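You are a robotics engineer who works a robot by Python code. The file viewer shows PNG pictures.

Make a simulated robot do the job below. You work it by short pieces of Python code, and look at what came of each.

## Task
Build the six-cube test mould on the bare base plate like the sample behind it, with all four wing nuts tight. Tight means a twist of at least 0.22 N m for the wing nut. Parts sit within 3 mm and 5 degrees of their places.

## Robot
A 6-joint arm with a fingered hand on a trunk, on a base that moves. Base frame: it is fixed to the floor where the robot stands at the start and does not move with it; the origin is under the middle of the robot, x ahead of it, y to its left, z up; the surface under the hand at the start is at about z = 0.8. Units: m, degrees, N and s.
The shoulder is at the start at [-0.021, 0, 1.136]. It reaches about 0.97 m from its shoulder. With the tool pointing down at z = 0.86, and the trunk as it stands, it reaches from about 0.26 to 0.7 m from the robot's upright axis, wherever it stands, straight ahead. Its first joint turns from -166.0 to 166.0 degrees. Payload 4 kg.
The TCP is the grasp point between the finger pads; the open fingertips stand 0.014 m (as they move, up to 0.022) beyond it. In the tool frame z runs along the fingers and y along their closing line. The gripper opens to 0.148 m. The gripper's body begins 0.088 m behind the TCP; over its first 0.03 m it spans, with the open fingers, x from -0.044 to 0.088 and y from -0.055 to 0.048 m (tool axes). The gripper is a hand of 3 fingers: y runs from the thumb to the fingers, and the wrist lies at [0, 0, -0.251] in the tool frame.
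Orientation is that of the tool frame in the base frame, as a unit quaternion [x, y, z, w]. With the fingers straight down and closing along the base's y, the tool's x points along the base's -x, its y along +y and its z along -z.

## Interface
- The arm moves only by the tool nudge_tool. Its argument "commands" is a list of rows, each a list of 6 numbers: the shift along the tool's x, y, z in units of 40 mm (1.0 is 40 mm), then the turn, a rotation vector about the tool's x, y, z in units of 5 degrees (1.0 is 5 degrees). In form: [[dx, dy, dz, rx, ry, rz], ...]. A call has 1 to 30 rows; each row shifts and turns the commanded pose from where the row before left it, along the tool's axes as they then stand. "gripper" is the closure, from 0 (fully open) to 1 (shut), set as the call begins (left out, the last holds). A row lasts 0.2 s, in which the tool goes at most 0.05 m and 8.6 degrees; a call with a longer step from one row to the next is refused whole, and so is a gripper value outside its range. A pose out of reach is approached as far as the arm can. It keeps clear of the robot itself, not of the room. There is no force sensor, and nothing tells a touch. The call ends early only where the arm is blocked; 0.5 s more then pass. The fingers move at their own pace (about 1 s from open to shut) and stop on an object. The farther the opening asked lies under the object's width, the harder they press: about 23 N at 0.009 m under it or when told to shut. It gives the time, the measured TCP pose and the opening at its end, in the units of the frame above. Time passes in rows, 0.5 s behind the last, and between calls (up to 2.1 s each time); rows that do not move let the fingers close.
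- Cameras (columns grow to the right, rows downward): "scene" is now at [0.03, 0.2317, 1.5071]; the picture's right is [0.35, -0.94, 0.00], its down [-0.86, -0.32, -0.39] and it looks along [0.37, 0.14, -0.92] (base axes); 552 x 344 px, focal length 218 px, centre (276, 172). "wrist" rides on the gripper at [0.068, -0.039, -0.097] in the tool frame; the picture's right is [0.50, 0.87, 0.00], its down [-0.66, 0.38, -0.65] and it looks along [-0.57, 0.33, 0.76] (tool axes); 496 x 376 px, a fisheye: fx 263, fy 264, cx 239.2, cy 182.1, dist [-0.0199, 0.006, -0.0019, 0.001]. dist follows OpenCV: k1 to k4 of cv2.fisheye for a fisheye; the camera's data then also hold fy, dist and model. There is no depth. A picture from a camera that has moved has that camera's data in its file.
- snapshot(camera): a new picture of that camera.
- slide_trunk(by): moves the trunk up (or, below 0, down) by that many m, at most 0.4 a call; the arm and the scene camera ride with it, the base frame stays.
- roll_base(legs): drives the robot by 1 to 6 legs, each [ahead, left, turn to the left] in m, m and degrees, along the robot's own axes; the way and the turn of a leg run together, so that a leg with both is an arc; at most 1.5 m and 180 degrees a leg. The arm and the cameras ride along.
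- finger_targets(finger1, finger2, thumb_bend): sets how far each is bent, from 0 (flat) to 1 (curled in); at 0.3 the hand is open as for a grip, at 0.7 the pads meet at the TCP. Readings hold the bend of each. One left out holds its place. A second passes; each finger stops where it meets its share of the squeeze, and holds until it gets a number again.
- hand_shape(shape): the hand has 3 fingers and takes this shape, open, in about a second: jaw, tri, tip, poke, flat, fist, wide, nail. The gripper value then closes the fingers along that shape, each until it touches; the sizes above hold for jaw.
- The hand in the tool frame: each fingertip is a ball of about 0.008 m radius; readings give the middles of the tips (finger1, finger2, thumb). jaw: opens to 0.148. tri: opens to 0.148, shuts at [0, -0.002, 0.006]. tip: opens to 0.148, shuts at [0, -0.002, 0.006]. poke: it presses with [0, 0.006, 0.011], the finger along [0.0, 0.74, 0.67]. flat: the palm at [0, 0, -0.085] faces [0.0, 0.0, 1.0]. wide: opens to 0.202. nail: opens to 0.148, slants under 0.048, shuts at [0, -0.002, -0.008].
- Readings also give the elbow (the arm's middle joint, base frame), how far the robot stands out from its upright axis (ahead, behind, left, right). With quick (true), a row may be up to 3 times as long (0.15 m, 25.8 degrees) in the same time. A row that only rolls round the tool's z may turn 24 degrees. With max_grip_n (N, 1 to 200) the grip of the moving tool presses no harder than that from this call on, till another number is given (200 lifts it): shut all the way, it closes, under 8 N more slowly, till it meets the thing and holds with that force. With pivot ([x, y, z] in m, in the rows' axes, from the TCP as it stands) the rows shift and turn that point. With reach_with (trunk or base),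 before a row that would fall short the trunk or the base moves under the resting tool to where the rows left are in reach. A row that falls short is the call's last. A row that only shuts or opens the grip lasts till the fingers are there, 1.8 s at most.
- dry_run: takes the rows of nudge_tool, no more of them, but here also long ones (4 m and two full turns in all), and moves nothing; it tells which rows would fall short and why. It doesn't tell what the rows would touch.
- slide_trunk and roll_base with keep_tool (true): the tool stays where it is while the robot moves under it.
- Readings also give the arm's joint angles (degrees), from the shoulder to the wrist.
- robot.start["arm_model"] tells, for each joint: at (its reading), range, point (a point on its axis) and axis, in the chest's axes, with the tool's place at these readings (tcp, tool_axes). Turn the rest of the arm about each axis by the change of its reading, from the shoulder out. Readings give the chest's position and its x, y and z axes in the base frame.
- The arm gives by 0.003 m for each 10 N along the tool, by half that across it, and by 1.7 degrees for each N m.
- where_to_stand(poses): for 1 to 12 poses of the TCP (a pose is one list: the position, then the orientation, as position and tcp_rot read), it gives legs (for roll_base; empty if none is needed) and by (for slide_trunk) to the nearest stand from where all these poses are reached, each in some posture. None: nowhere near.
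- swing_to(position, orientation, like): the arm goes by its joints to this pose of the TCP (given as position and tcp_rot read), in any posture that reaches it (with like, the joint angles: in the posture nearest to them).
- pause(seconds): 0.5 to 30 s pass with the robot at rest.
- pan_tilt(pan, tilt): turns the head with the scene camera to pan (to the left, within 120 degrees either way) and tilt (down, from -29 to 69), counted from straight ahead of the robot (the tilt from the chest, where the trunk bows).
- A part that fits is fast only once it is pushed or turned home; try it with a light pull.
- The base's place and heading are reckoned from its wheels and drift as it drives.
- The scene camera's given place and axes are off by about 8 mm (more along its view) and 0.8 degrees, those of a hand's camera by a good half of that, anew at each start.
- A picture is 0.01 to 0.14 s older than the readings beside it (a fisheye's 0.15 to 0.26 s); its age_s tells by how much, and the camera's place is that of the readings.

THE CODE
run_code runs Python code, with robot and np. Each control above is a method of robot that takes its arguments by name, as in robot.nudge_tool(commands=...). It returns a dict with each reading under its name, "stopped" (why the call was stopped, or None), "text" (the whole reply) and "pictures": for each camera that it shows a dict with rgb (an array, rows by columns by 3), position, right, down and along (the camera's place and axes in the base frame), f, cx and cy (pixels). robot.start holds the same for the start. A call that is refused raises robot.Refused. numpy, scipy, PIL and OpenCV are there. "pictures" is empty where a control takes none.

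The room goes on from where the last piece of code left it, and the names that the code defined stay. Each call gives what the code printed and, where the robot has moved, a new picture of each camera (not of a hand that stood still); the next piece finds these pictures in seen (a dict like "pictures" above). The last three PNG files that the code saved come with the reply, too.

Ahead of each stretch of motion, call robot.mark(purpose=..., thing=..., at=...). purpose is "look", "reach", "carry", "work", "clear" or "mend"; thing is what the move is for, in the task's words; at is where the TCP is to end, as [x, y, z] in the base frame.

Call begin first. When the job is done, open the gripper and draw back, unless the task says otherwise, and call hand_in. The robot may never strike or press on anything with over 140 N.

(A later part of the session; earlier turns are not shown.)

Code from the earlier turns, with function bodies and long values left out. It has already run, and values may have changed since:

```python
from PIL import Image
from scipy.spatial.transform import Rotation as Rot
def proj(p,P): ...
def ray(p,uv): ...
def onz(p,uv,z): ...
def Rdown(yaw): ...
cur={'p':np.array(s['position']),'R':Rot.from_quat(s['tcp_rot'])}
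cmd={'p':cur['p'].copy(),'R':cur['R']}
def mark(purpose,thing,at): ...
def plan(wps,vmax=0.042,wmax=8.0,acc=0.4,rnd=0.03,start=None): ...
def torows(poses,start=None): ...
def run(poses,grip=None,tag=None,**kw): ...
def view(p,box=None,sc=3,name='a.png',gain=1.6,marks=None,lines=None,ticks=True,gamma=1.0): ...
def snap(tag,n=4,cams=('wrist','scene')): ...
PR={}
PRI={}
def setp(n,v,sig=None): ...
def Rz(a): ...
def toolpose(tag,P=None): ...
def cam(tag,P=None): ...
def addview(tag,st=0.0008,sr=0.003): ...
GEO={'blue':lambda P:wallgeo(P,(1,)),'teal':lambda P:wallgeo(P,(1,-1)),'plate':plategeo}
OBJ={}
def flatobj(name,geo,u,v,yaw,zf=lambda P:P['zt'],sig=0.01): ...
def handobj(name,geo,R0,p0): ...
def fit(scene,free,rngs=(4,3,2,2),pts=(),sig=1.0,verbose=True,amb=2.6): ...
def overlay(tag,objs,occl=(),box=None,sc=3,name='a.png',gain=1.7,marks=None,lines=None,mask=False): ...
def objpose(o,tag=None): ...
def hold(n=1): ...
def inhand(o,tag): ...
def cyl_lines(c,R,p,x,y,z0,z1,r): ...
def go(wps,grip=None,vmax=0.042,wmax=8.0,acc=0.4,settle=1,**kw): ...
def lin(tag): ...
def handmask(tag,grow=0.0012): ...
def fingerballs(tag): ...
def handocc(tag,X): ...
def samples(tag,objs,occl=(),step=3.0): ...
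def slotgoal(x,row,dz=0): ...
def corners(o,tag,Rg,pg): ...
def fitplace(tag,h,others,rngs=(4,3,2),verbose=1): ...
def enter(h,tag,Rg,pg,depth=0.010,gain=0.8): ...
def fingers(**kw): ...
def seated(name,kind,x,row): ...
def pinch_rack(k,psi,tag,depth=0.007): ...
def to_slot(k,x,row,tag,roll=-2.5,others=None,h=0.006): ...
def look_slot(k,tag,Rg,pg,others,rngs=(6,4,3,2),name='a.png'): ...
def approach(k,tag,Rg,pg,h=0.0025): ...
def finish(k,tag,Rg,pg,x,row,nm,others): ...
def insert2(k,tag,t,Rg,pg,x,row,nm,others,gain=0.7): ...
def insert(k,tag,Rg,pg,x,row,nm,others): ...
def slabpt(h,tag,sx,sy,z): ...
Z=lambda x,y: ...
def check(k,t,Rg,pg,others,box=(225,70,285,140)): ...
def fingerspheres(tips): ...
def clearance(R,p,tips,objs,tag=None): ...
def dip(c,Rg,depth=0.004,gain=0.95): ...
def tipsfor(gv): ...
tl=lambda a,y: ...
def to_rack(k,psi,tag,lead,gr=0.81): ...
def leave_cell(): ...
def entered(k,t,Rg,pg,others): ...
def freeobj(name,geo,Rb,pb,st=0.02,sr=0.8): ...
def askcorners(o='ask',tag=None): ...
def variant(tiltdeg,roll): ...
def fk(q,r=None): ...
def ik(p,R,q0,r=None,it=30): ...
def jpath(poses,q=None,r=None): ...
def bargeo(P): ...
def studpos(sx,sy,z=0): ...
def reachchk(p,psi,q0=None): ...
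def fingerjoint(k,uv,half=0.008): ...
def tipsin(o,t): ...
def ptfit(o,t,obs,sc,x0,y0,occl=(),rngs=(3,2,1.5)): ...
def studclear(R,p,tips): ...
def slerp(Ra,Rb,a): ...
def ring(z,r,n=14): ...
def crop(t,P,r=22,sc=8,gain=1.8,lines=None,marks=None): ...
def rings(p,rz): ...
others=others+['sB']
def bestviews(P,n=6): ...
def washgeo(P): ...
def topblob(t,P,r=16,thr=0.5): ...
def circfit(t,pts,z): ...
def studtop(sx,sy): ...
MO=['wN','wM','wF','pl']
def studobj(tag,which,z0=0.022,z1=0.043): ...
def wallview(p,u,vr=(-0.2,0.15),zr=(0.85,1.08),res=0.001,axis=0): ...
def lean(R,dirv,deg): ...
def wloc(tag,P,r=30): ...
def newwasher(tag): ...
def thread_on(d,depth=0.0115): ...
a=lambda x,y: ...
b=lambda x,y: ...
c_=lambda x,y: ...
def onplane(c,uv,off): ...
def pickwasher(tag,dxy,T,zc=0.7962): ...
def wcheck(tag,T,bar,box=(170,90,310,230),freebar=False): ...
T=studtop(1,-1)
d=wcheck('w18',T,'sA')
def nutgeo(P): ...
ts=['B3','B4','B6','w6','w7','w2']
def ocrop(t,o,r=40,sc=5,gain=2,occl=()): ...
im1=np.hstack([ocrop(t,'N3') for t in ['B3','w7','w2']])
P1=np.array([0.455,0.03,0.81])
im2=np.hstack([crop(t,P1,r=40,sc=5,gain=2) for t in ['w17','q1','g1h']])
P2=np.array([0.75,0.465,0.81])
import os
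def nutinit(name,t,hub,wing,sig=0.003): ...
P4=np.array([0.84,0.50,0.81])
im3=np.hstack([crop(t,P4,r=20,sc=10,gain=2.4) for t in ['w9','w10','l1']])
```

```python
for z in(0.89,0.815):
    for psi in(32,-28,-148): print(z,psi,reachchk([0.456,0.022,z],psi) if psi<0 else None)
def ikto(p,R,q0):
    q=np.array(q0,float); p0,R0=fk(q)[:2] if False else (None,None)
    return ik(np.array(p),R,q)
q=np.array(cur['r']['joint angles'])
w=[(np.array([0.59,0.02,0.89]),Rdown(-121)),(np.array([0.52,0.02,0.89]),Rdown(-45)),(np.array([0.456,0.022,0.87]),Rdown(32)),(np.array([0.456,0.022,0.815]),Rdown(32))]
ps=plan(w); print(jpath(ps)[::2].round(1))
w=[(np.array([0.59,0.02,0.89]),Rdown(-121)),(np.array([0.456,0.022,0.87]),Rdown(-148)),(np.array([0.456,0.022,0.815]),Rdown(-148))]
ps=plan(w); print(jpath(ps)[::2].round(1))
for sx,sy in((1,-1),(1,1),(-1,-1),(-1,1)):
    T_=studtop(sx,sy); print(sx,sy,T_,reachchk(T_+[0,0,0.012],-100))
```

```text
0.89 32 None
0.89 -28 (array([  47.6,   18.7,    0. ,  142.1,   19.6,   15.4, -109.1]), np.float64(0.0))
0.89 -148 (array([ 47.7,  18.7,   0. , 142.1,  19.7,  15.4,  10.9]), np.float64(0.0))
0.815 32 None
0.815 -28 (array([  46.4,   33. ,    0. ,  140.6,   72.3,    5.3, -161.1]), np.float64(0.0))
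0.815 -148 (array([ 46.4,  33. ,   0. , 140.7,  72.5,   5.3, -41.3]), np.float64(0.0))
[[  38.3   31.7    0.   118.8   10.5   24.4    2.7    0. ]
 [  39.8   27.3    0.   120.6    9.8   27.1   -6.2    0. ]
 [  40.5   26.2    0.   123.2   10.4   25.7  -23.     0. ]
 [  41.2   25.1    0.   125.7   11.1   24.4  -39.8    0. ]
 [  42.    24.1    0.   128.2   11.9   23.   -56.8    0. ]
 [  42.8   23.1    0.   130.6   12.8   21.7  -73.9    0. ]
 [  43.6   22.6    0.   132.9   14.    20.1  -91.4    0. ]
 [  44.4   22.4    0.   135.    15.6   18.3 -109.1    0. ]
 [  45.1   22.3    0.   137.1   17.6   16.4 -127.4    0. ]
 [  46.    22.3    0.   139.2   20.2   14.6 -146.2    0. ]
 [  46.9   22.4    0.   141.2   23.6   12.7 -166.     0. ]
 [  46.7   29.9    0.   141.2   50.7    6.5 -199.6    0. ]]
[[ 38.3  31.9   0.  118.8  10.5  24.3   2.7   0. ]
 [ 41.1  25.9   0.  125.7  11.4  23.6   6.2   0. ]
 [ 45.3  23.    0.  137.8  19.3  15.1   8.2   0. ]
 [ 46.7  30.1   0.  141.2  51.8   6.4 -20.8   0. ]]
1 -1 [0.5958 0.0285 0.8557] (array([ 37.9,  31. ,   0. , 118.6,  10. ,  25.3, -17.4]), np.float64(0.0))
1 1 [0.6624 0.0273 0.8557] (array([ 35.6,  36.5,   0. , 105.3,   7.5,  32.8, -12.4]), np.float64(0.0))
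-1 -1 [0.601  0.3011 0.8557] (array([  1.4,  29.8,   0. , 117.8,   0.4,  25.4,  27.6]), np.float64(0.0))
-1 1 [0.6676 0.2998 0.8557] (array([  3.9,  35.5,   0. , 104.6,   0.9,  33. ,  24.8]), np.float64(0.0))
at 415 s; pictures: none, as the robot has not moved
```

```python
p1=cmd['p']+[0,0.0002,-0.0175]
go([(p1,cmd['R'])],vmax=0.006,settle=0)
mark('clear','washer',p1+[0,0,0.04])
N1=objpose('N1')[1]; hov=N1+[-0.0008,0.0005,0.026]; R0_=cmd['R']; Rn=Rdown(-148)
ps=plan([(p1+[0,0,0.03],R0_),(p1+[-0.006,-0.001,0.046],slerp(R0_,Rn,0.05)),(np.array([0.55,0.025,0.878]),slerp(R0_,Rn,0.4)),(np.array([0.475,0.023,0.865]),slerp(R0_,Rn,0.95)),(hov+[0.002,0,0.02],Rn)],vmax=0.028,acc=0.4)
ps+=plan([(hov,Rn)],vmax=0.008,acc=1,start=ps[-1])
print(np.array([p for p,_ in ps]).round(3)); print(jpath(ps).round(1))
print(robot.dry_run(commands=torows(ps))['text'])
```

```text
t=416.5 stop=None p=[0.5976 0.0271 0.8307] yaw=-120.60 err_mm=[ 2.1 -2.   2.4] err_deg=[-0.05  0.11  0.4 ] open=0.0173 bend=[0.72, 0.72, 0.58] j=[37.8, 36.1, 0.0, 117.6, 11.7, 21.3, 1.6]
[[0.595 0.029 0.839]
 [0.595 0.029 0.859]
 [0.58  0.027 0.875]
 [0.555 0.025 0.878]
 [0.53  0.024 0.875]
 [0.505 0.024 0.87 ]
 [0.48  0.023 0.866]
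 [0.464 0.023 0.853]
 [0.457 0.023 0.846]
 [0.457 0.023 0.839]
 [0.456 0.023 0.833]
 [0.455 0.023 0.826]]
[[ 37.7  34.9   0.  118.2  11.5  21.8   2.2   0. ]
 [ 37.9  32.    0.  118.6  10.4  24.2   3.2   0. ]
 [ 38.9  28.8   0.  121.4  10.4  24.8   5.7   0. ]
 [ 40.4  26.7   0.  125.8  11.7  22.6   8.9   0. ]
 [ 41.9  25.5   0.  130.1  13.8  19.7  10.4   0. ]
 [ 43.5  24.7   0.  134.3  16.9  16.6  10.6   0. ]
 [ 45.3  24.2   0.  138.3  21.5  13.6   9.1   0. ]
 [ 46.4  25.8   0.  140.5  29.5  10.2   1.6   0. ]
 [ 46.8  26.9   0.  141.4  36.4   8.5  -5.4   0. ]
 [ 46.8  28.2   0.  141.4  41.7   7.6 -10.7   0. ]
 [ 46.7  29.4   0.  141.3  48.3   6.8 -17.3   0. ]
 [ 46.7  30.7   0.  141.2  56.5   6.  -25.5   0. ]]
every row is in reach
fingertips at the last pose, as now bent (base frame): [[0.457, 0.119, 0.838], [0.437, 0.1, 0.838], [0.43, 0.127, 0.838]]
at 416 s; pictures: scene, wrist
```

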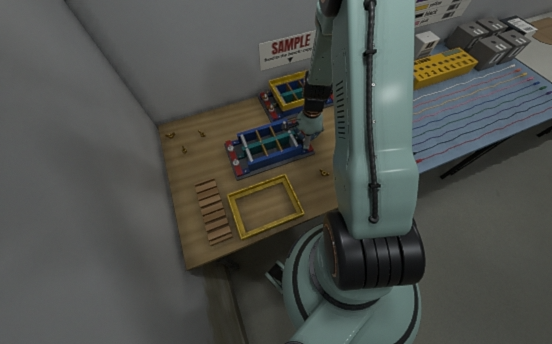

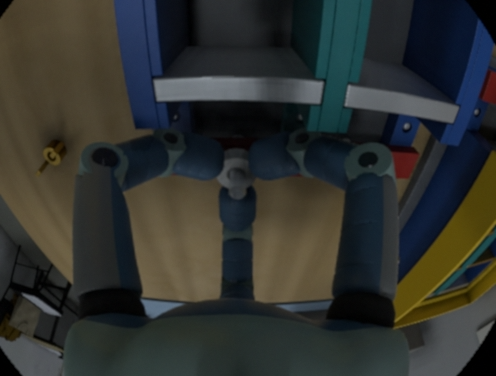

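```python
run(hold(4)+ps[:2],grip=0.81)
mark('reach','wing nut',N1)
run(ps[2:]+[ps[-1]]*2,grip=0.72,max_grip_n=8); print(cur['r']['fingertips'])
snap('n11'); addview('n11')
for k in 'uva': PRI['N1_'+k]=(PR['N1_'+k],0.004 if k!='a' else 0.1)
fit({'n11':(['N1'],[])},['N1_'],rngs=(5,3,2),amb=1.5)
def nutin(o,tag):
    Rr,pr=inhand(o,tag); Rq=np.diag([-1.,1,-1]).T@Rr; e=Rot.from_matrix(Rq).as_euler('ZYX',degrees=True); print(o,'in hand',(pr*1000).round(1),'yaw,pitch,roll',e.round(1)); return pr,e
pr,e=nutin('N1','n11')
overlay('n11',['N1'],box=(150,80,330,230),sc=5,gain=2)
print(robot.dry_run(commands=torows(plan([(cmd['p']*[1,1,0]+[0,0,0.796],Rn)],vmax=0.006)))['text'])
```

```text
t=418.7 stop=None p=[0.5947 0.0272 0.8621] yaw=-120.60 err_mm=[-0.5 -1.9  3.2] err_deg=[0.   0.   0.45] open=0.0280 bend=[0.68, 0.68, 0.55] j=[38.1, 31.8, 0.0, 118.4, 10.2, 24.7, 2.9]
t=421.2 stop=None p=[0.4563 0.0209 0.8277] yaw=-147.75 err_mm=[ 1.1 -1.8  1.7] err_deg=[-0.09 -0.13  0.25] open=0.0415 bend=[0.63, 0.63, 0.51] j=[47.1, 30.3, 0.0, 141.1, 54.7, 6.3, -24.3]
[[0.0251, 0.0147, -0.0082], [-0.0247, 0.0145, -0.0087], [0.0, -0.0286, -0.0085]]
n11/N1 n=76 mad=0.33; 
N1_u=457.66(0.14), N1_v=21.37(0.14), N1_a=-148.33(0.59)
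N1 in hand [ 0.6  0.4 28.4] yaw,pitch,roll [-0.7 -0.1 -0.2]
every row is in reach
fingertips at the last pose, as now bent (base frame): [[0.469, 0.122, 0.807], [0.433, 0.087, 0.807], [0.421, 0.135, 0.808]]
at 421 s; pictures: scene, wrist, a.png
```

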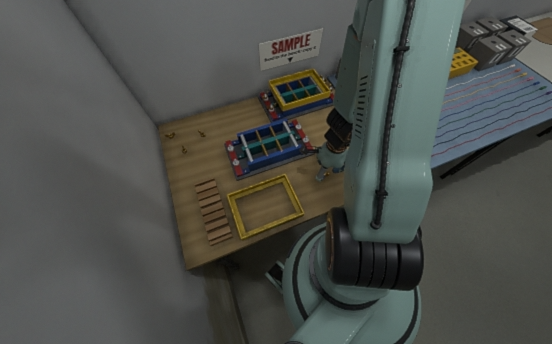

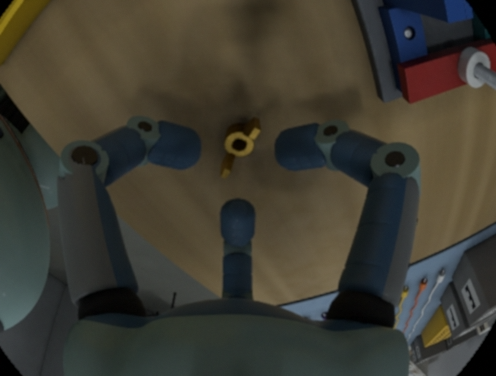

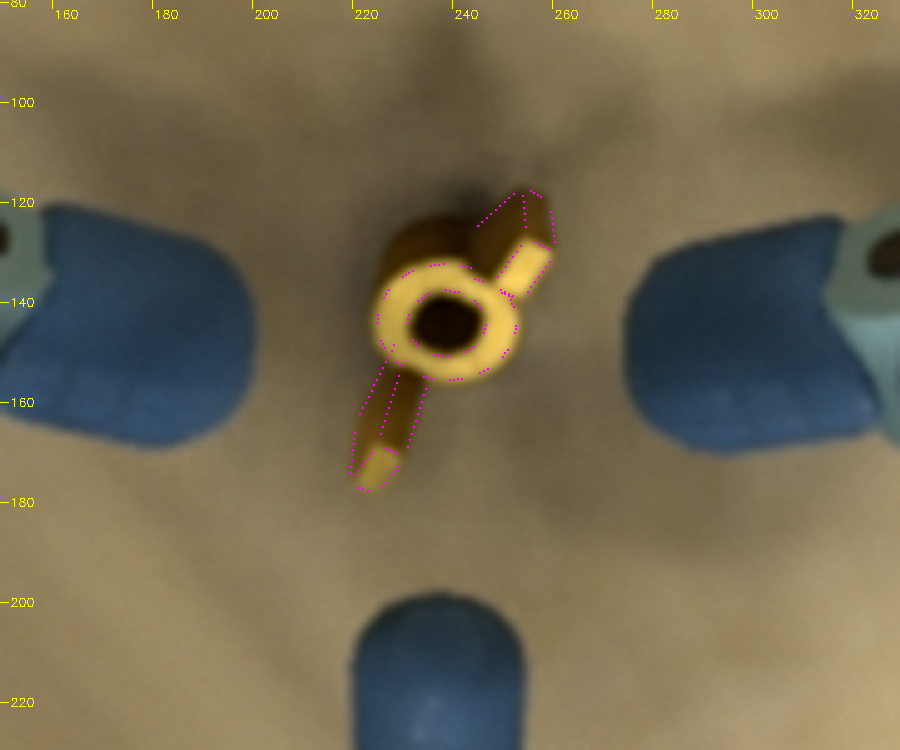

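```python
R=cmd['R']; pd=cmd['p']+R.apply([0.0005,0.0008,0]); pd[2]=0.7970
go([(pd,R)],vmax=0.006,settle=1)
run(hold(8),grip=1.0,max_grip_n=8); print(cur['r']['fingertips'])
T=studtop(1,-1)
mark('carry','wing nut',T)
pu=pd+[0.002,0,0.028]
run(plan([(pu,R)],vmax=0.007,acc=0.5)+[(pu,R)]*2); print(cur['r']['fingertips'])
snap('n12'); addview('n12')
def newnut(tag,name='hn'):
    handobj(name,'nut',np.diag([-1.,1,-1]),[0,0,0])
    for k,x in zip('xyz',(0,-0.001,-0.0005)): setp(name+'_t'+k,x,0.002); setp(name+'_r'+k,0,0.1)
    fit({tag:([name],[])},[name+'_'],rngs=(6,4,3,2),amb=1.5)
    nutin(name,tag); tipsin(name,tag)
    overlay(tag,[name],box=(185,115,295,235),sc=8,gain=2.2)
newnut('n12')
```

```text
t=422.9 stop=None p=[0.4554 0.0204 0.7992] yaw=-147.75 err_mm=[-0.7 -1.9  2.2] err_deg=[0.09 0.13 0.25] open=0.0418 bend=[0.63, 0.63, 0.51] j=[46.5, 35.8, 0.0, 139.8, 93.4, 5.0, -62.7]
t=425.7 stop=None p=[0.4556 0.0203 0.7992] yaw=-147.75 err_mm=[-0.5 -2.   2.2] err_deg=[0.09 0.13 0.25] open=0.0145 bend=[0.72, 0.73, 0.59] j=[46.5, 35.8, 0.0, 139.8, 93.4, 5.0, -62.7]
[[0.0119, 0.0074, -0.0089], [-0.0116, 0.0062, -0.0097], [-0.0006, -0.0163, -0.0087]]
t=427.4 stop=None p=[0.4596 0.0226 0.8271] yaw=-147.75 err_mm=[1.5 0.3 2.1] err_deg=[0.   0.   0.25] open=0.0145 bend=[0.72, 0.73, 0.59] j=[46.6, 30.4, 0.0, 140.6, 50.2, 6.5, -19.3]
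[[0.0125, 0.0074, -0.0074], [-0.0116, 0.0062, -0.0097], [-0.0006, -0.0163, -0.0087]]
n12/hn n=91 mad=0.34; 
hn_tx=0.24(0.90), hn_rx=0.02(1.05), hn_ty=-1.66(0.46), hn_ry=-0.19(0.91), hn_tz=-1.16(1.02), hn_rz=1.28(0.53)
hn in hand [ 0.2 -1.7 -1.2] yaw,pitch,roll [-1.3 -0.2 -0. ]
tips in object frame [array([-12.4,   8.8,   6.3]), array([11.7,  8.1,  8.5]), array([  1.2, -14.6,   7.5])]
at 427 s; pictures: scene, wrist, a.png
```

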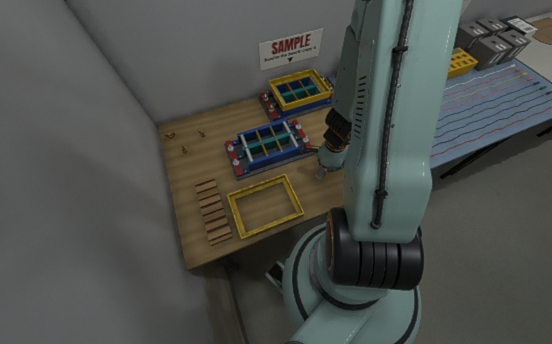

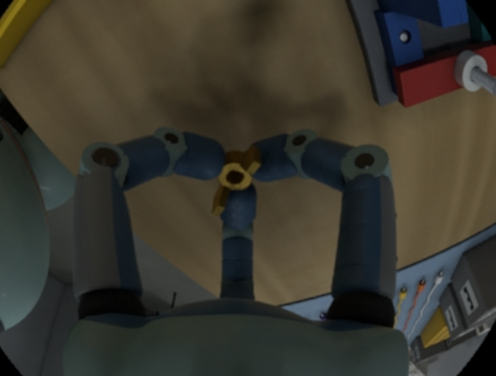

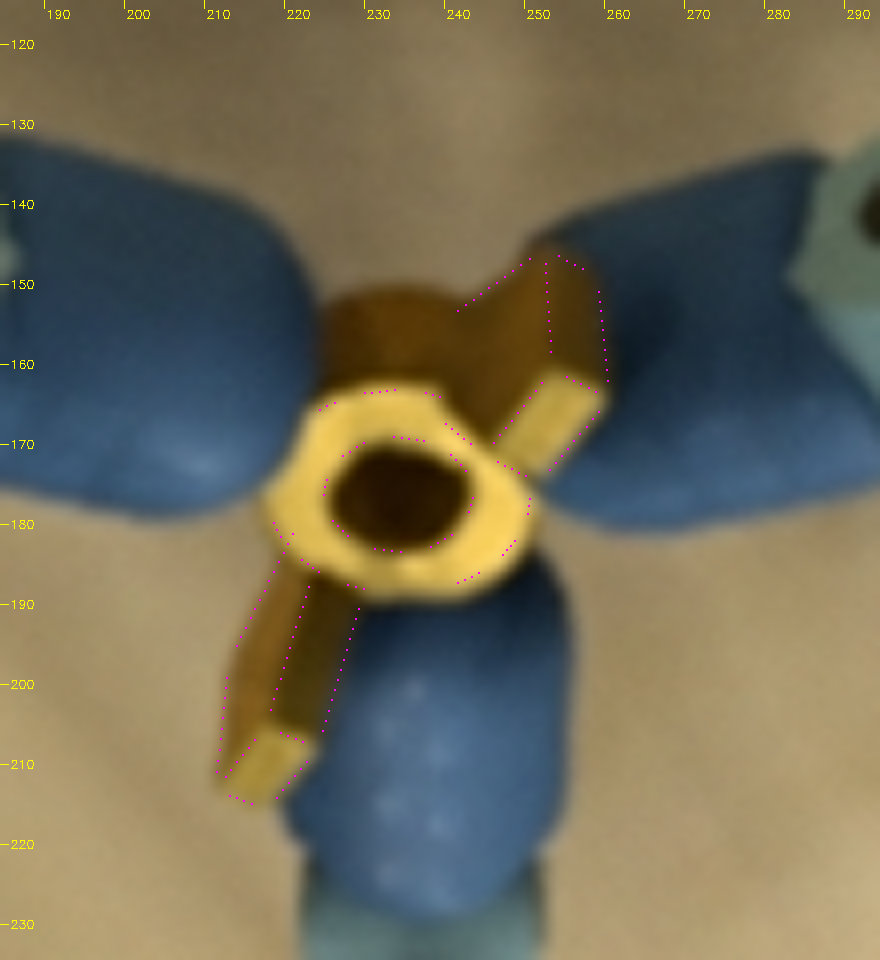

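```python
for k,x in zip('xyz',(0.0001,-0.0016,-0.0010)): setp('hn_t'+k,x,0.0005)
for k in 'xyz': setp('hn_r'+k,PR['hn_r'+k],0.02)
fit({'n12':(['hn'],[])},['hn_'],rngs=(3,2),amb=1.5)
Rr,pr=inhand('hn','n12'); psi1=46; Rp=Rdown(psi1)
tg=T+[0,0,0.004]-Rp.apply(pr)-np.array([0.0015,-0.001,0.0022])
ps=plan([(cmd['p']+[0.015,0.001,0.028],Rdown(-130)),(np.array([0.52,0.025,0.874]),Rdown(-70)),(np.array([0.57,0.028,0.876]),Rdown(0)),(tg+[-0.002,0,0.011],Rdown(psi1-4)),(tg,Rp)],vmax=0.024,wmax=17,acc=0.35)
print(len(ps)); print(jpath(ps)[::2].round(1))
print(robot.dry_run(commands=torows(ps))['text'])
```

```text
n12/hn n=89 mad=0.35; 
hn_tx=0.12(0.32), hn_rx=0.07(0.74), hn_ty=-1.63(0.23), hn_ry=-0.28(0.62), hn_tz=-1.06(0.37), hn_rz=1.31(0.41)
14
[[  46.3   29.7    0.   140.3   44.     7.2  -17.2    0. ]
 [  44.9   25.8    0.   137.7   23.2   12.5  -19.8    0. ]
 [  43.1   25.1    0.   133.7   16.6   16.8  -44.7    0. ]
 [  41.5   25.7    0.   129.6   13.5   20.   -73.4    0. ]
 [  40.    27.1    0.   125.5   11.7   22.5 -103.5    0. ]
 [  38.8   28.9    0.   121.9   10.6   24.2 -134.6    0. ]
 [  37.9   31.     0.   119.4   10.3   24.5 -160.7    0. ]]
every row is in reach
fingertips at the last pose, as now bent (base frame): [[0.562, 0.144, 0.867], [0.575, 0.163, 0.868], [0.588, 0.142, 0.868]]
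at 427 s; pictures: scene, wrist
```

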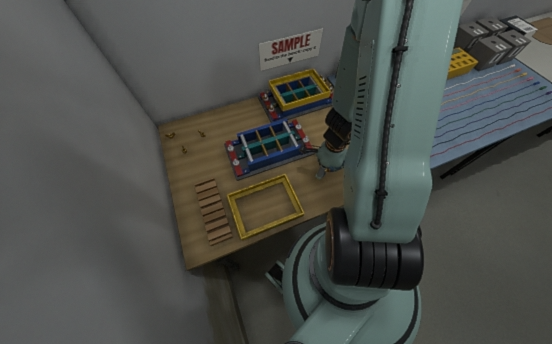

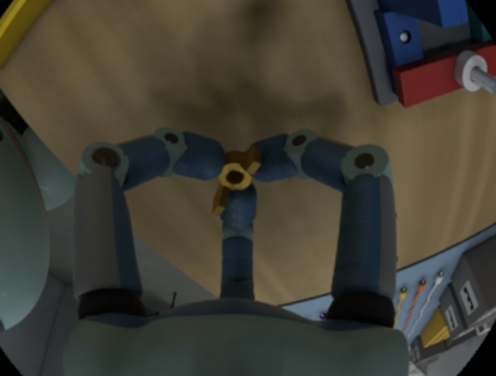

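```python
run(ps+[ps[-1]]*2,quick=True); print(cur['r']['fingertips'])
def ncheck(tag,T,bar,box=(170,90,310,230),name='hn',rngs=(3,2)):
    snap(tag); addview(tag)
    fit({tag:(MO+[bar],others)},[tag+'_'],verbose=1)
    fit({tag:([name],[])},[name+'_'],rngs=rngs,verbose=1,amb=1.5)
    Ro,po=objpose(name,tag); print('nut - stud top (mm)',((po-T)*1000).round(2),'axis',Ro[:,2].round(3),'yaw %.1f'%np.degrees(np.arctan2(Ro[1,0],Ro[0,0]))); nutin(name,tag)
    c=cam(tag)
    overlay(tag,[name],box=box,sc=7,gain=2,lines=cyl_lines(c,np.eye(3),T,0,0,-0.018,0,0.0039)+rings(T+[0,0,-0.0181],[(0.0098,0)]))
    return po-T
d=ncheck('n13',T,'sA')
```

```text
t=430.8 stop=None p=[0.5938 0.029  0.8592] yaw=45.94 err_mm=[ 0.5 -1.8  2.8] err_deg=[-0.07  0.22 -0.06] open=0.0149 bend=[0.72, 0.72, 0.58] j=[37.7, 32.0, 0.0, 118.7, 9.9, 24.2, -163.3]
[[0.0112, 0.0058, -0.0093], [-0.0116, 0.0062, -0.0097], [-0.0006, -0.0163, -0.0087]]
n13/wN n=129 mad=0.34; n13/wM n=82 mad=0.32; n13/wF n=59 mad=0.23; n13/pl n=193 mad=0.30; n13/sA n=144 mad=0.66; 
n13/hn n=83 mad=0.46; 
nut - stud top (mm) [-0.38  0.82  3.39] axis [0.012 0.009 1.   ] yaw 44.0
hn in hand [ 0.1 -1.8 -0.9] yaw,pitch,roll [-2.1  0.6  0. ]
at 431 s; pictures: scene, wrist, a.png
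```

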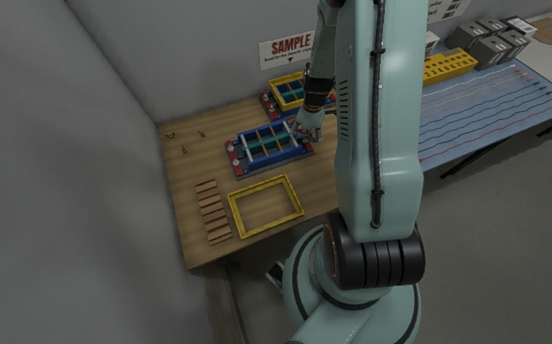

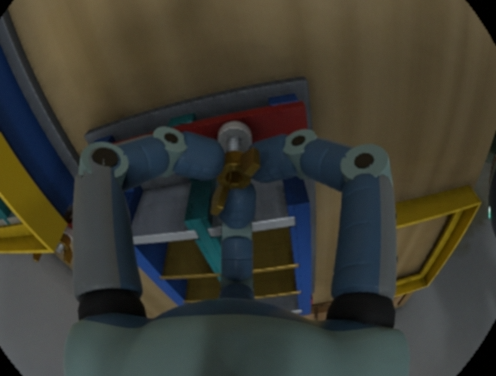

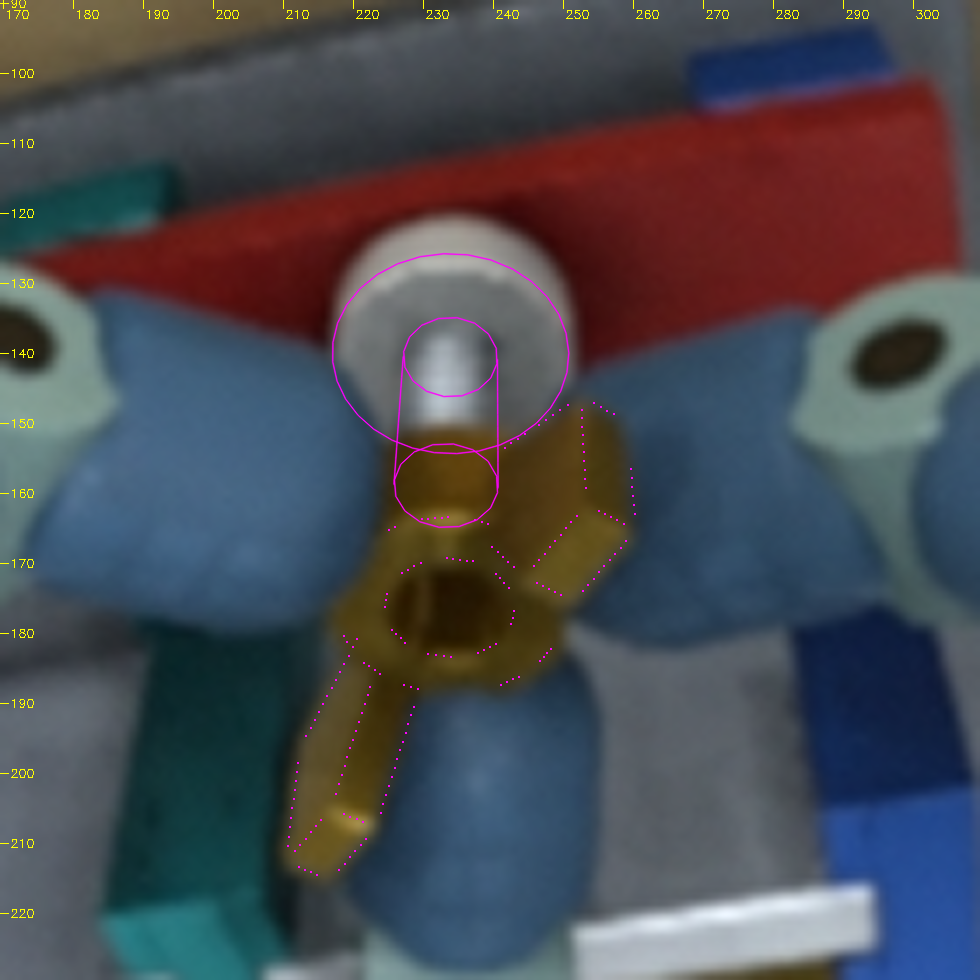

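```python
R=cmd['R']; p1=cmd['p']+[0.0003,-0.0006,-0.0015]; pe=p1+[0,0,-0.0055]
run([(p1,R)]+plan([(pe,R)],vmax=0.002,acc=1,start=(p1,R))+[(pe,R)]*2); print(cur['r']['fingertips'])
d=ncheck('n14',T,'sA')
```

```text
t=432.2 stop=None p=[0.5946 0.0301 0.8531] yaw=45.94 err_mm=[ 1.1 -0.   3.7] err_deg=[-0.14  0.08 -0.06] open=0.0160 bend=[0.73, 0.73, 0.58] j=[37.7, 32.7, 0.0, 118.8, 10.2, 23.3, -163.5]
[[0.0112, 0.0058, -0.0093], [-0.0115, 0.0062, -0.0095], [-0.0006, -0.0163, -0.0087]]
n14/wN n=133 mad=0.44; n14/wM n=96 mad=0.25; n14/wF n=57 mad=0.19; n14/pl n=194 mad=0.48; n14/sA n=134 mad=0.63; 
n14/hn n=84 mad=0.55; 
nut - stud top (mm) [-0.84  0.84 -0.72] axis [-0.019  0.001  1.   ] yaw 44.0
hn in hand [ 0.1 -1.5 -1.3] yaw,pitch,roll [-2.  -0.9 -0.7]
at 432 s; pictures: scene, wrist, a.png
```

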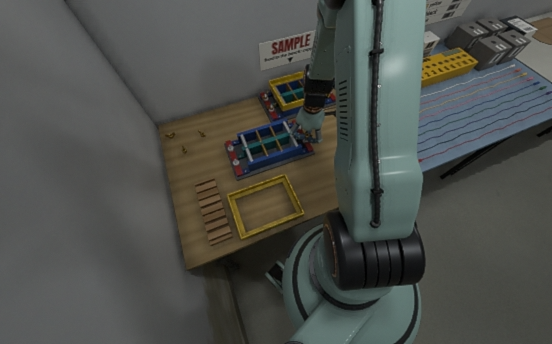

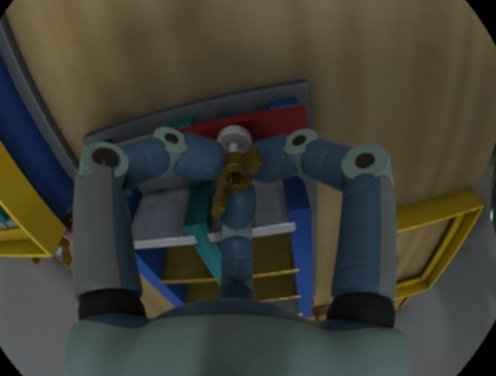

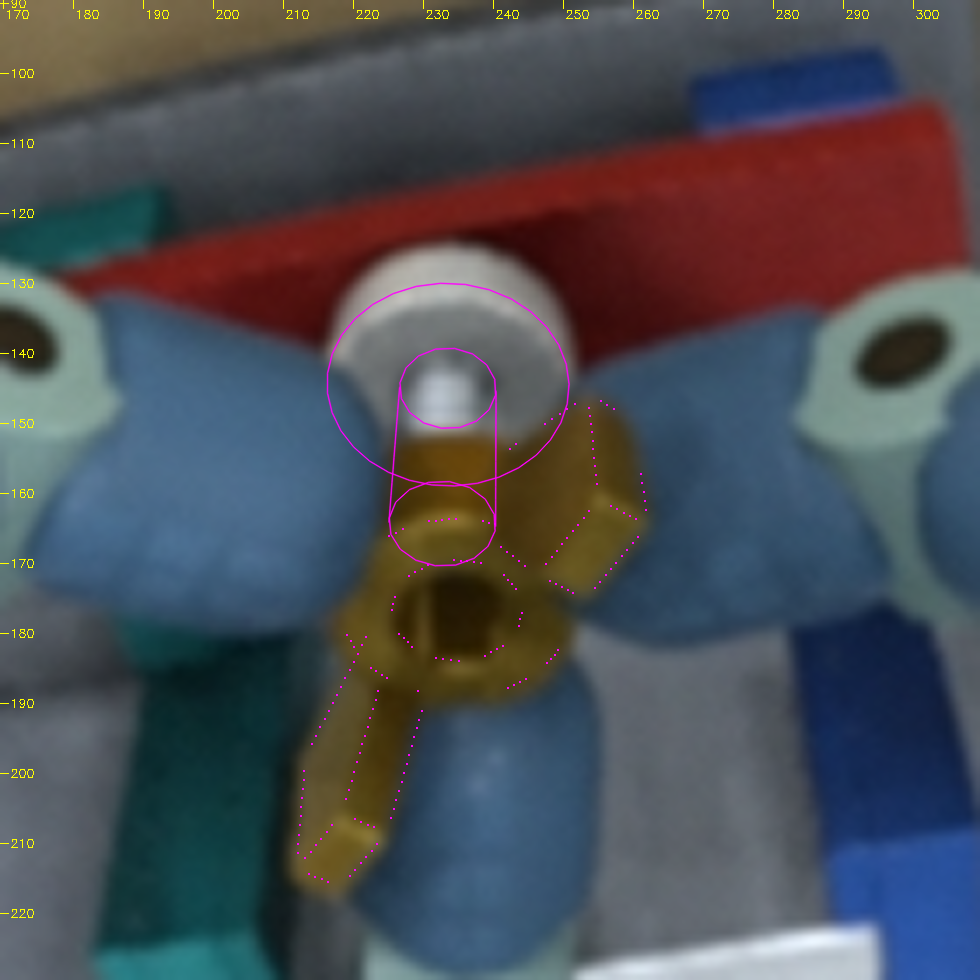

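```python
p1=cmd['p']+[0.0009,-0.0007,0.0]
run([(p1,R)]*3); print(cur['r']['fingertips'])
d=ncheck('n15',T,'sA')
```

```text
t=433.2 stop=None p=[0.5952 0.03   0.8519] yaw=45.94 err_mm=[0.8 0.6 2.5] err_deg=[-0.07  0.22 -0.06] open=0.0148 bend=[0.73, 0.73, 0.58] j=[37.7, 32.9, 0.0, 118.6, 10.2, 23.4, -163.5]
[[0.0113, 0.0058, -0.0088], [-0.0117, 0.0056, -0.0087], [-0.0006, -0.0163, -0.0087]]
n15/wN n=135 mad=0.45; n15/wM n=91 mad=0.40; n15/wF n=51 mad=0.17; n15/pl n=182 mad=0.39; n15/sA n=127 mad=0.42; 
n15/hn n=77 mad=0.42; 
nut - stud top (mm) [ 0.06  0.1  -2.07] axis [-0.007 -0.003  1.   ] yaw 44.0
hn in hand [ 0.  -1.8 -1.2] yaw,pitch,roll [-2.  -0.7 -0.1]
at 433 s; pictures: scene, wrist, a.png
```

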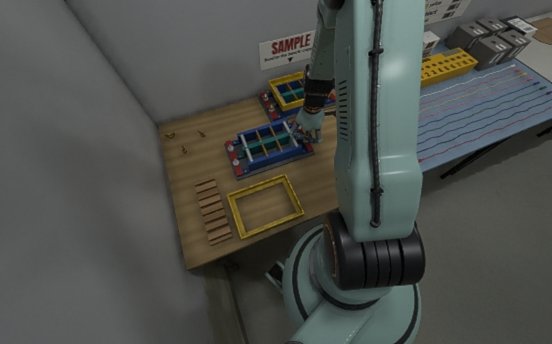

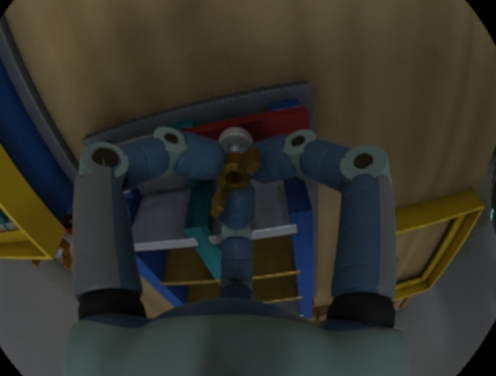

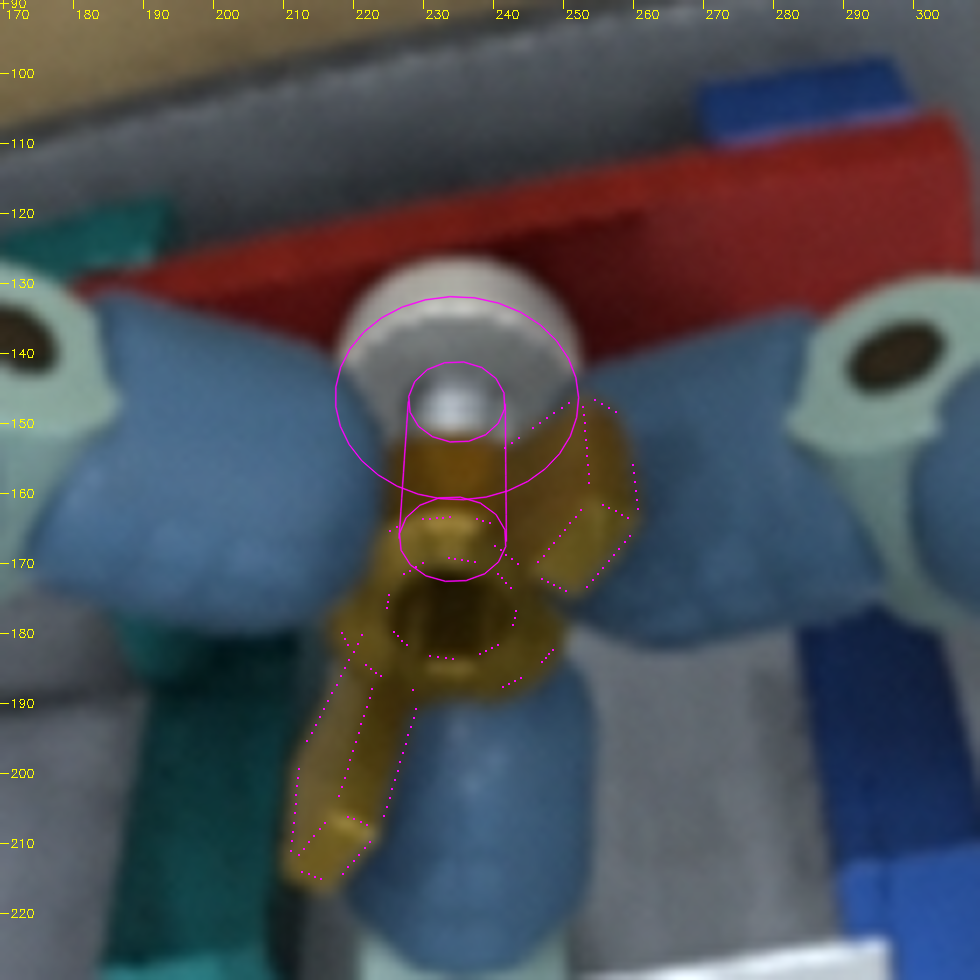

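```python
pe=cmd['p']+[0,0,-0.003]
run(plan([(pe,R)],vmax=0.0015,acc=1)+[(pe,R)]*2); print(cur['r']['fingertips'])
d=ncheck('n16',T,'sA')
```

```text
t=434.5 stop=None p=[0.594  0.0282 0.8491] yaw=45.94 err_mm=[-0.4 -1.2  2.7] err_deg=[-0.07  0.22 -0.06] open=0.0147 bend=[0.72, 0.72, 0.58] j=[37.7, 33.4, 0.0, 118.5, 10.3, 23.0, -163.6]
[[0.0122, 0.0067, -0.0097], [-0.0117, 0.0056, -0.0087], [-0.0006, -0.0163, -0.0087]]
n16/wN n=136 mad=0.40; n16/wM n=95 mad=0.39; n16/wF n=44 mad=0.12; n16/pl n=177 mad=0.38; n16/sA n=107 mad=0.42; 
n16/hn n=82 mad=0.35; 
nut - stud top (mm) [ 0.15  0.23 -5.6 ] axis [-0.007 -0.003  1.   ] yaw 44.5
hn in hand [ 0.1 -1.6 -1.1] yaw,pitch,roll [-1.4 -0.7 -0.1]
at 434 s; pictures: scene, wrist, a.png
```

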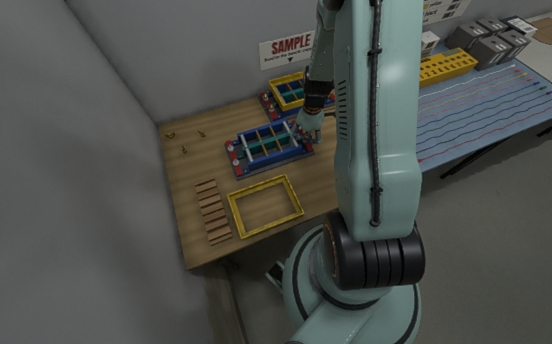

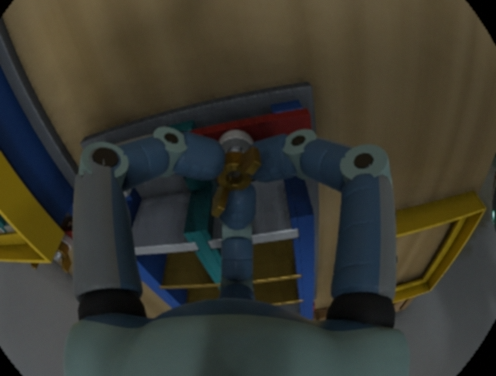

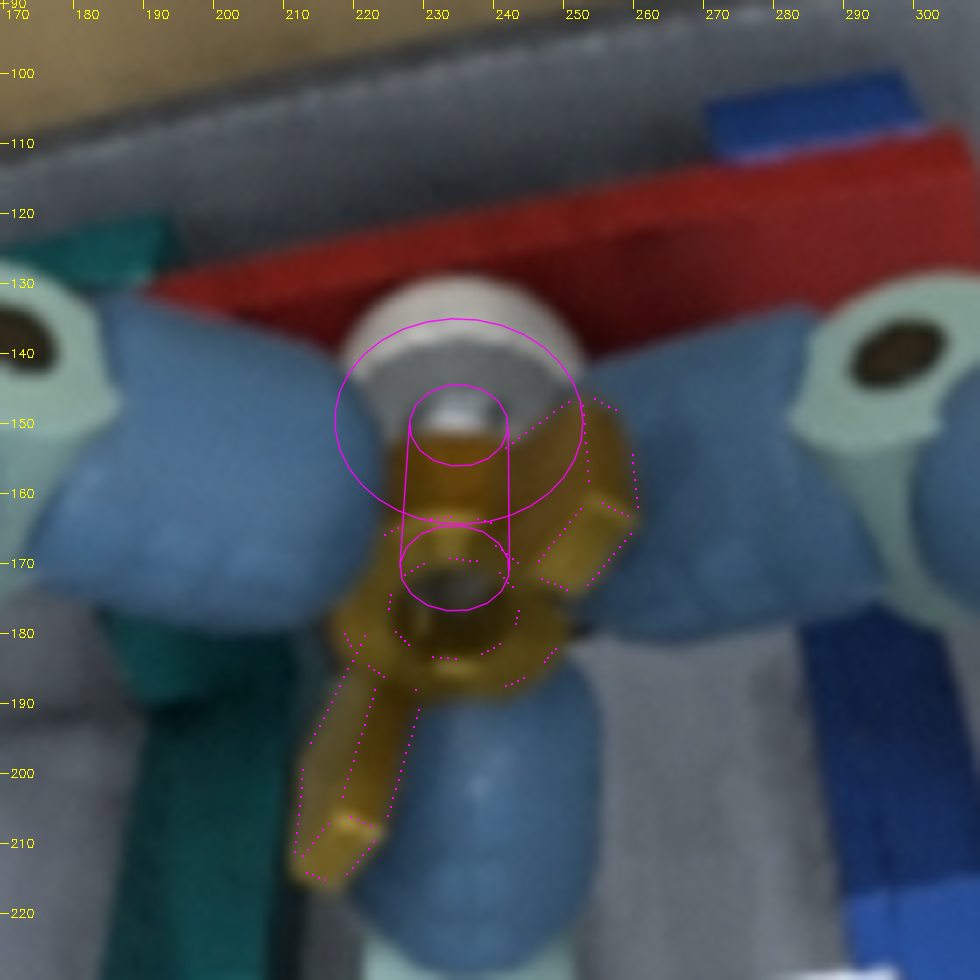

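```python
def toolcam(tag):
    c=dict(cam(tag)); R,p=toolpose(tag); c['position']=R.T@(c['position']-p)
    for k in('right','down','along'): c[k]=R.T@c[k]
    return c
tc=toolcam('n16'); e=np.array([np.cos(np.radians(30)),0.5,0]); nl=np.array([0.5,-0.866,0])
def onfp(uv,w,tc=tc):
    d=ray(tc,np.array(uv,float)); t=(w-tc['position']@nl)/(d@nl); X=tc['position']+d*t; return np.round([X@e*1000,X[2]*1000],1)
for w in(0.007,0.009,0.011): print(w,'D',onfp((297.7,140),w),'K',onfp((365,159.5),w))
def sph(c,X,r):
    d=X-c['position']; d/=np.linalg.norm(d); a=np.cross(d,[0,0,1]); a/=np.linalg.norm(a); b=np.cross(d,a); t=np.linspace(0,2*np.pi,25)[:,None]; return X+r*(np.cos(t)*a+np.sin(t)*b)
D=onfp((297.7,140),0.009)/1000; K=onfp((365,159.5),0.009)/1000
L=[sph(tc,np.array(cur['r']['fingertips'][0]),0.008),sph(tc,e*D[0]+[0,0,D[1]],0.010),sph(tc,e*K[0]+[0,0,K[1]],0.0105)]
view(tc,box=(230,100,420,260),sc=5,gain=2.2,lines=L)
```

```text
0.007 D [ 34.7 -12.5] K [ 56.  -40.2]
0.009 D [ 35.  -15.5] K [ 55.6 -42.3]
0.011 D [ 35.2 -18.5] K [ 55.2 -44.4]
at 434 s; pictures: a.png
```

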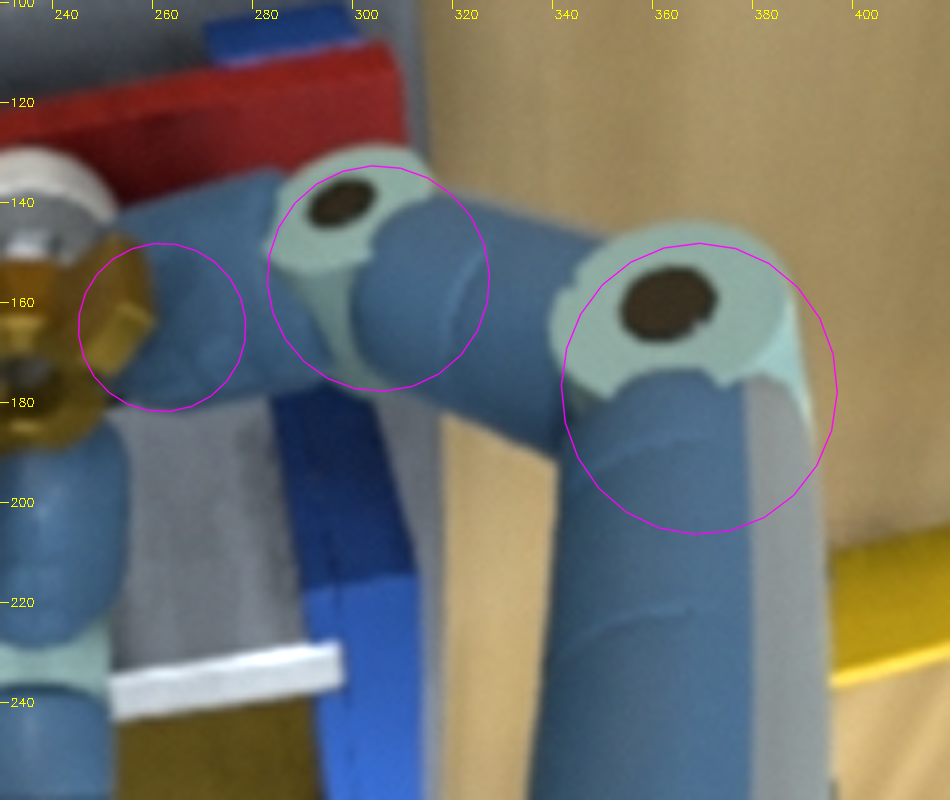

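```python
mark('clear','wing nut',cmd['p']+[0,0,0.04])
run(hold(4),grip=0.86); print(cur['r']['fingertips'])
snap('n17'); addview('n17'); fit({'n17':(MO+['sA'],others)},['n17_'],verbose=1)
def studnut(name,T,z,yaw,sz=0.004):
    setp(name+'_z',z,sz); setp(name+'_a',np.radians(yaw),0.3); setp(name+'_u',0,0.0004); setp(name+'_v',0,0.0004)
    OBJ[name]=('nut',lambda P,tag:(Rz(P[name+'_a']),T+np.array([P[name+'_u'],P[name+'_v'],P[name+'_z']])))
view(cam('n17'),box=(170,90,310,230),sc=7,gain=2,lines=cyl_lines(cam('n17'),np.eye(3),T,0,0,-0.018,0,0.0039)+rings(T+[0,0,-0.0181],[(0.0098,0)]))
```

```text
t=436.0 stop=None p=[0.594  0.028  0.8492] yaw=45.94 err_mm=[-0.5 -1.4  2.8] err_deg=[-0.07  0.22 -0.06] open=0.0201 bend=[0.7, 0.7, 0.58] j=[37.7, 33.4, 0.0, 118.5, 10.4, 23.0, -163.6]
[[0.0147, 0.0093, -0.0084], [-0.016, 0.0094, -0.0081], [0.0, -0.0198, -0.0084]]
n17/wN n=142 mad=0.39; n17/wM n=101 mad=0.38; n17/wF n=48 mad=0.14; n17/pl n=201 mad=0.28; n17/sA n=94 mad=0.40;
at 436 s; pictures: scene, wrist, a.png
```

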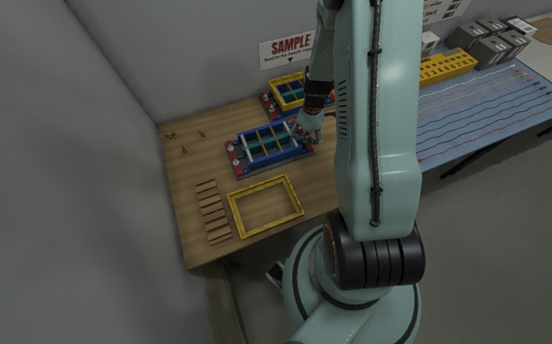

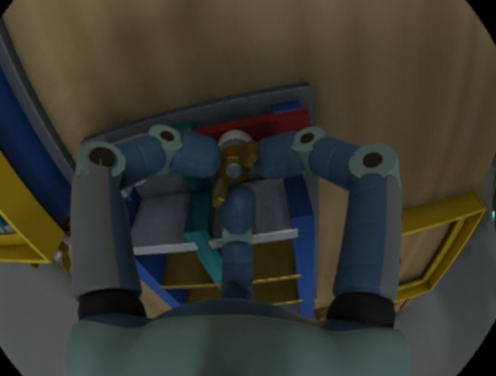

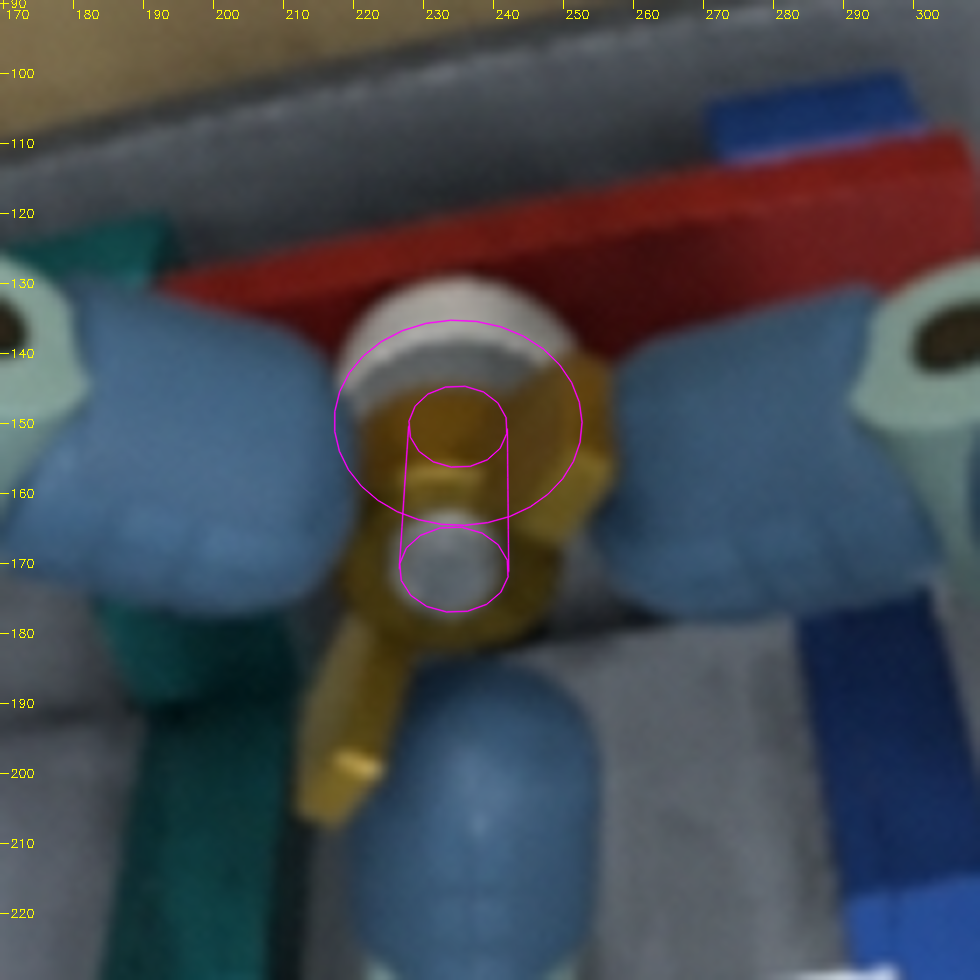

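```python
studnut('s1',T,-0.011,44.5)
fit({'n17':(['s1'],[])},['s1_'],rngs=(4,3,2),amb=1.5)
overlay('n17',['s1'],box=(185,115,295,235),sc=8,gain=2.4)
view(cam('w13'),box=(400,20,496,130),sc=9,gain=2.2,name='b.png')
```

```text
n17/s1 n=86 mad=0.40; 
s1_z=-11.15(0.49), s1_a=45.08(0.46), s1_u=0.46(0.14), s1_v=-0.07(0.35)
at 436 s; pictures: a.png, b.png
```

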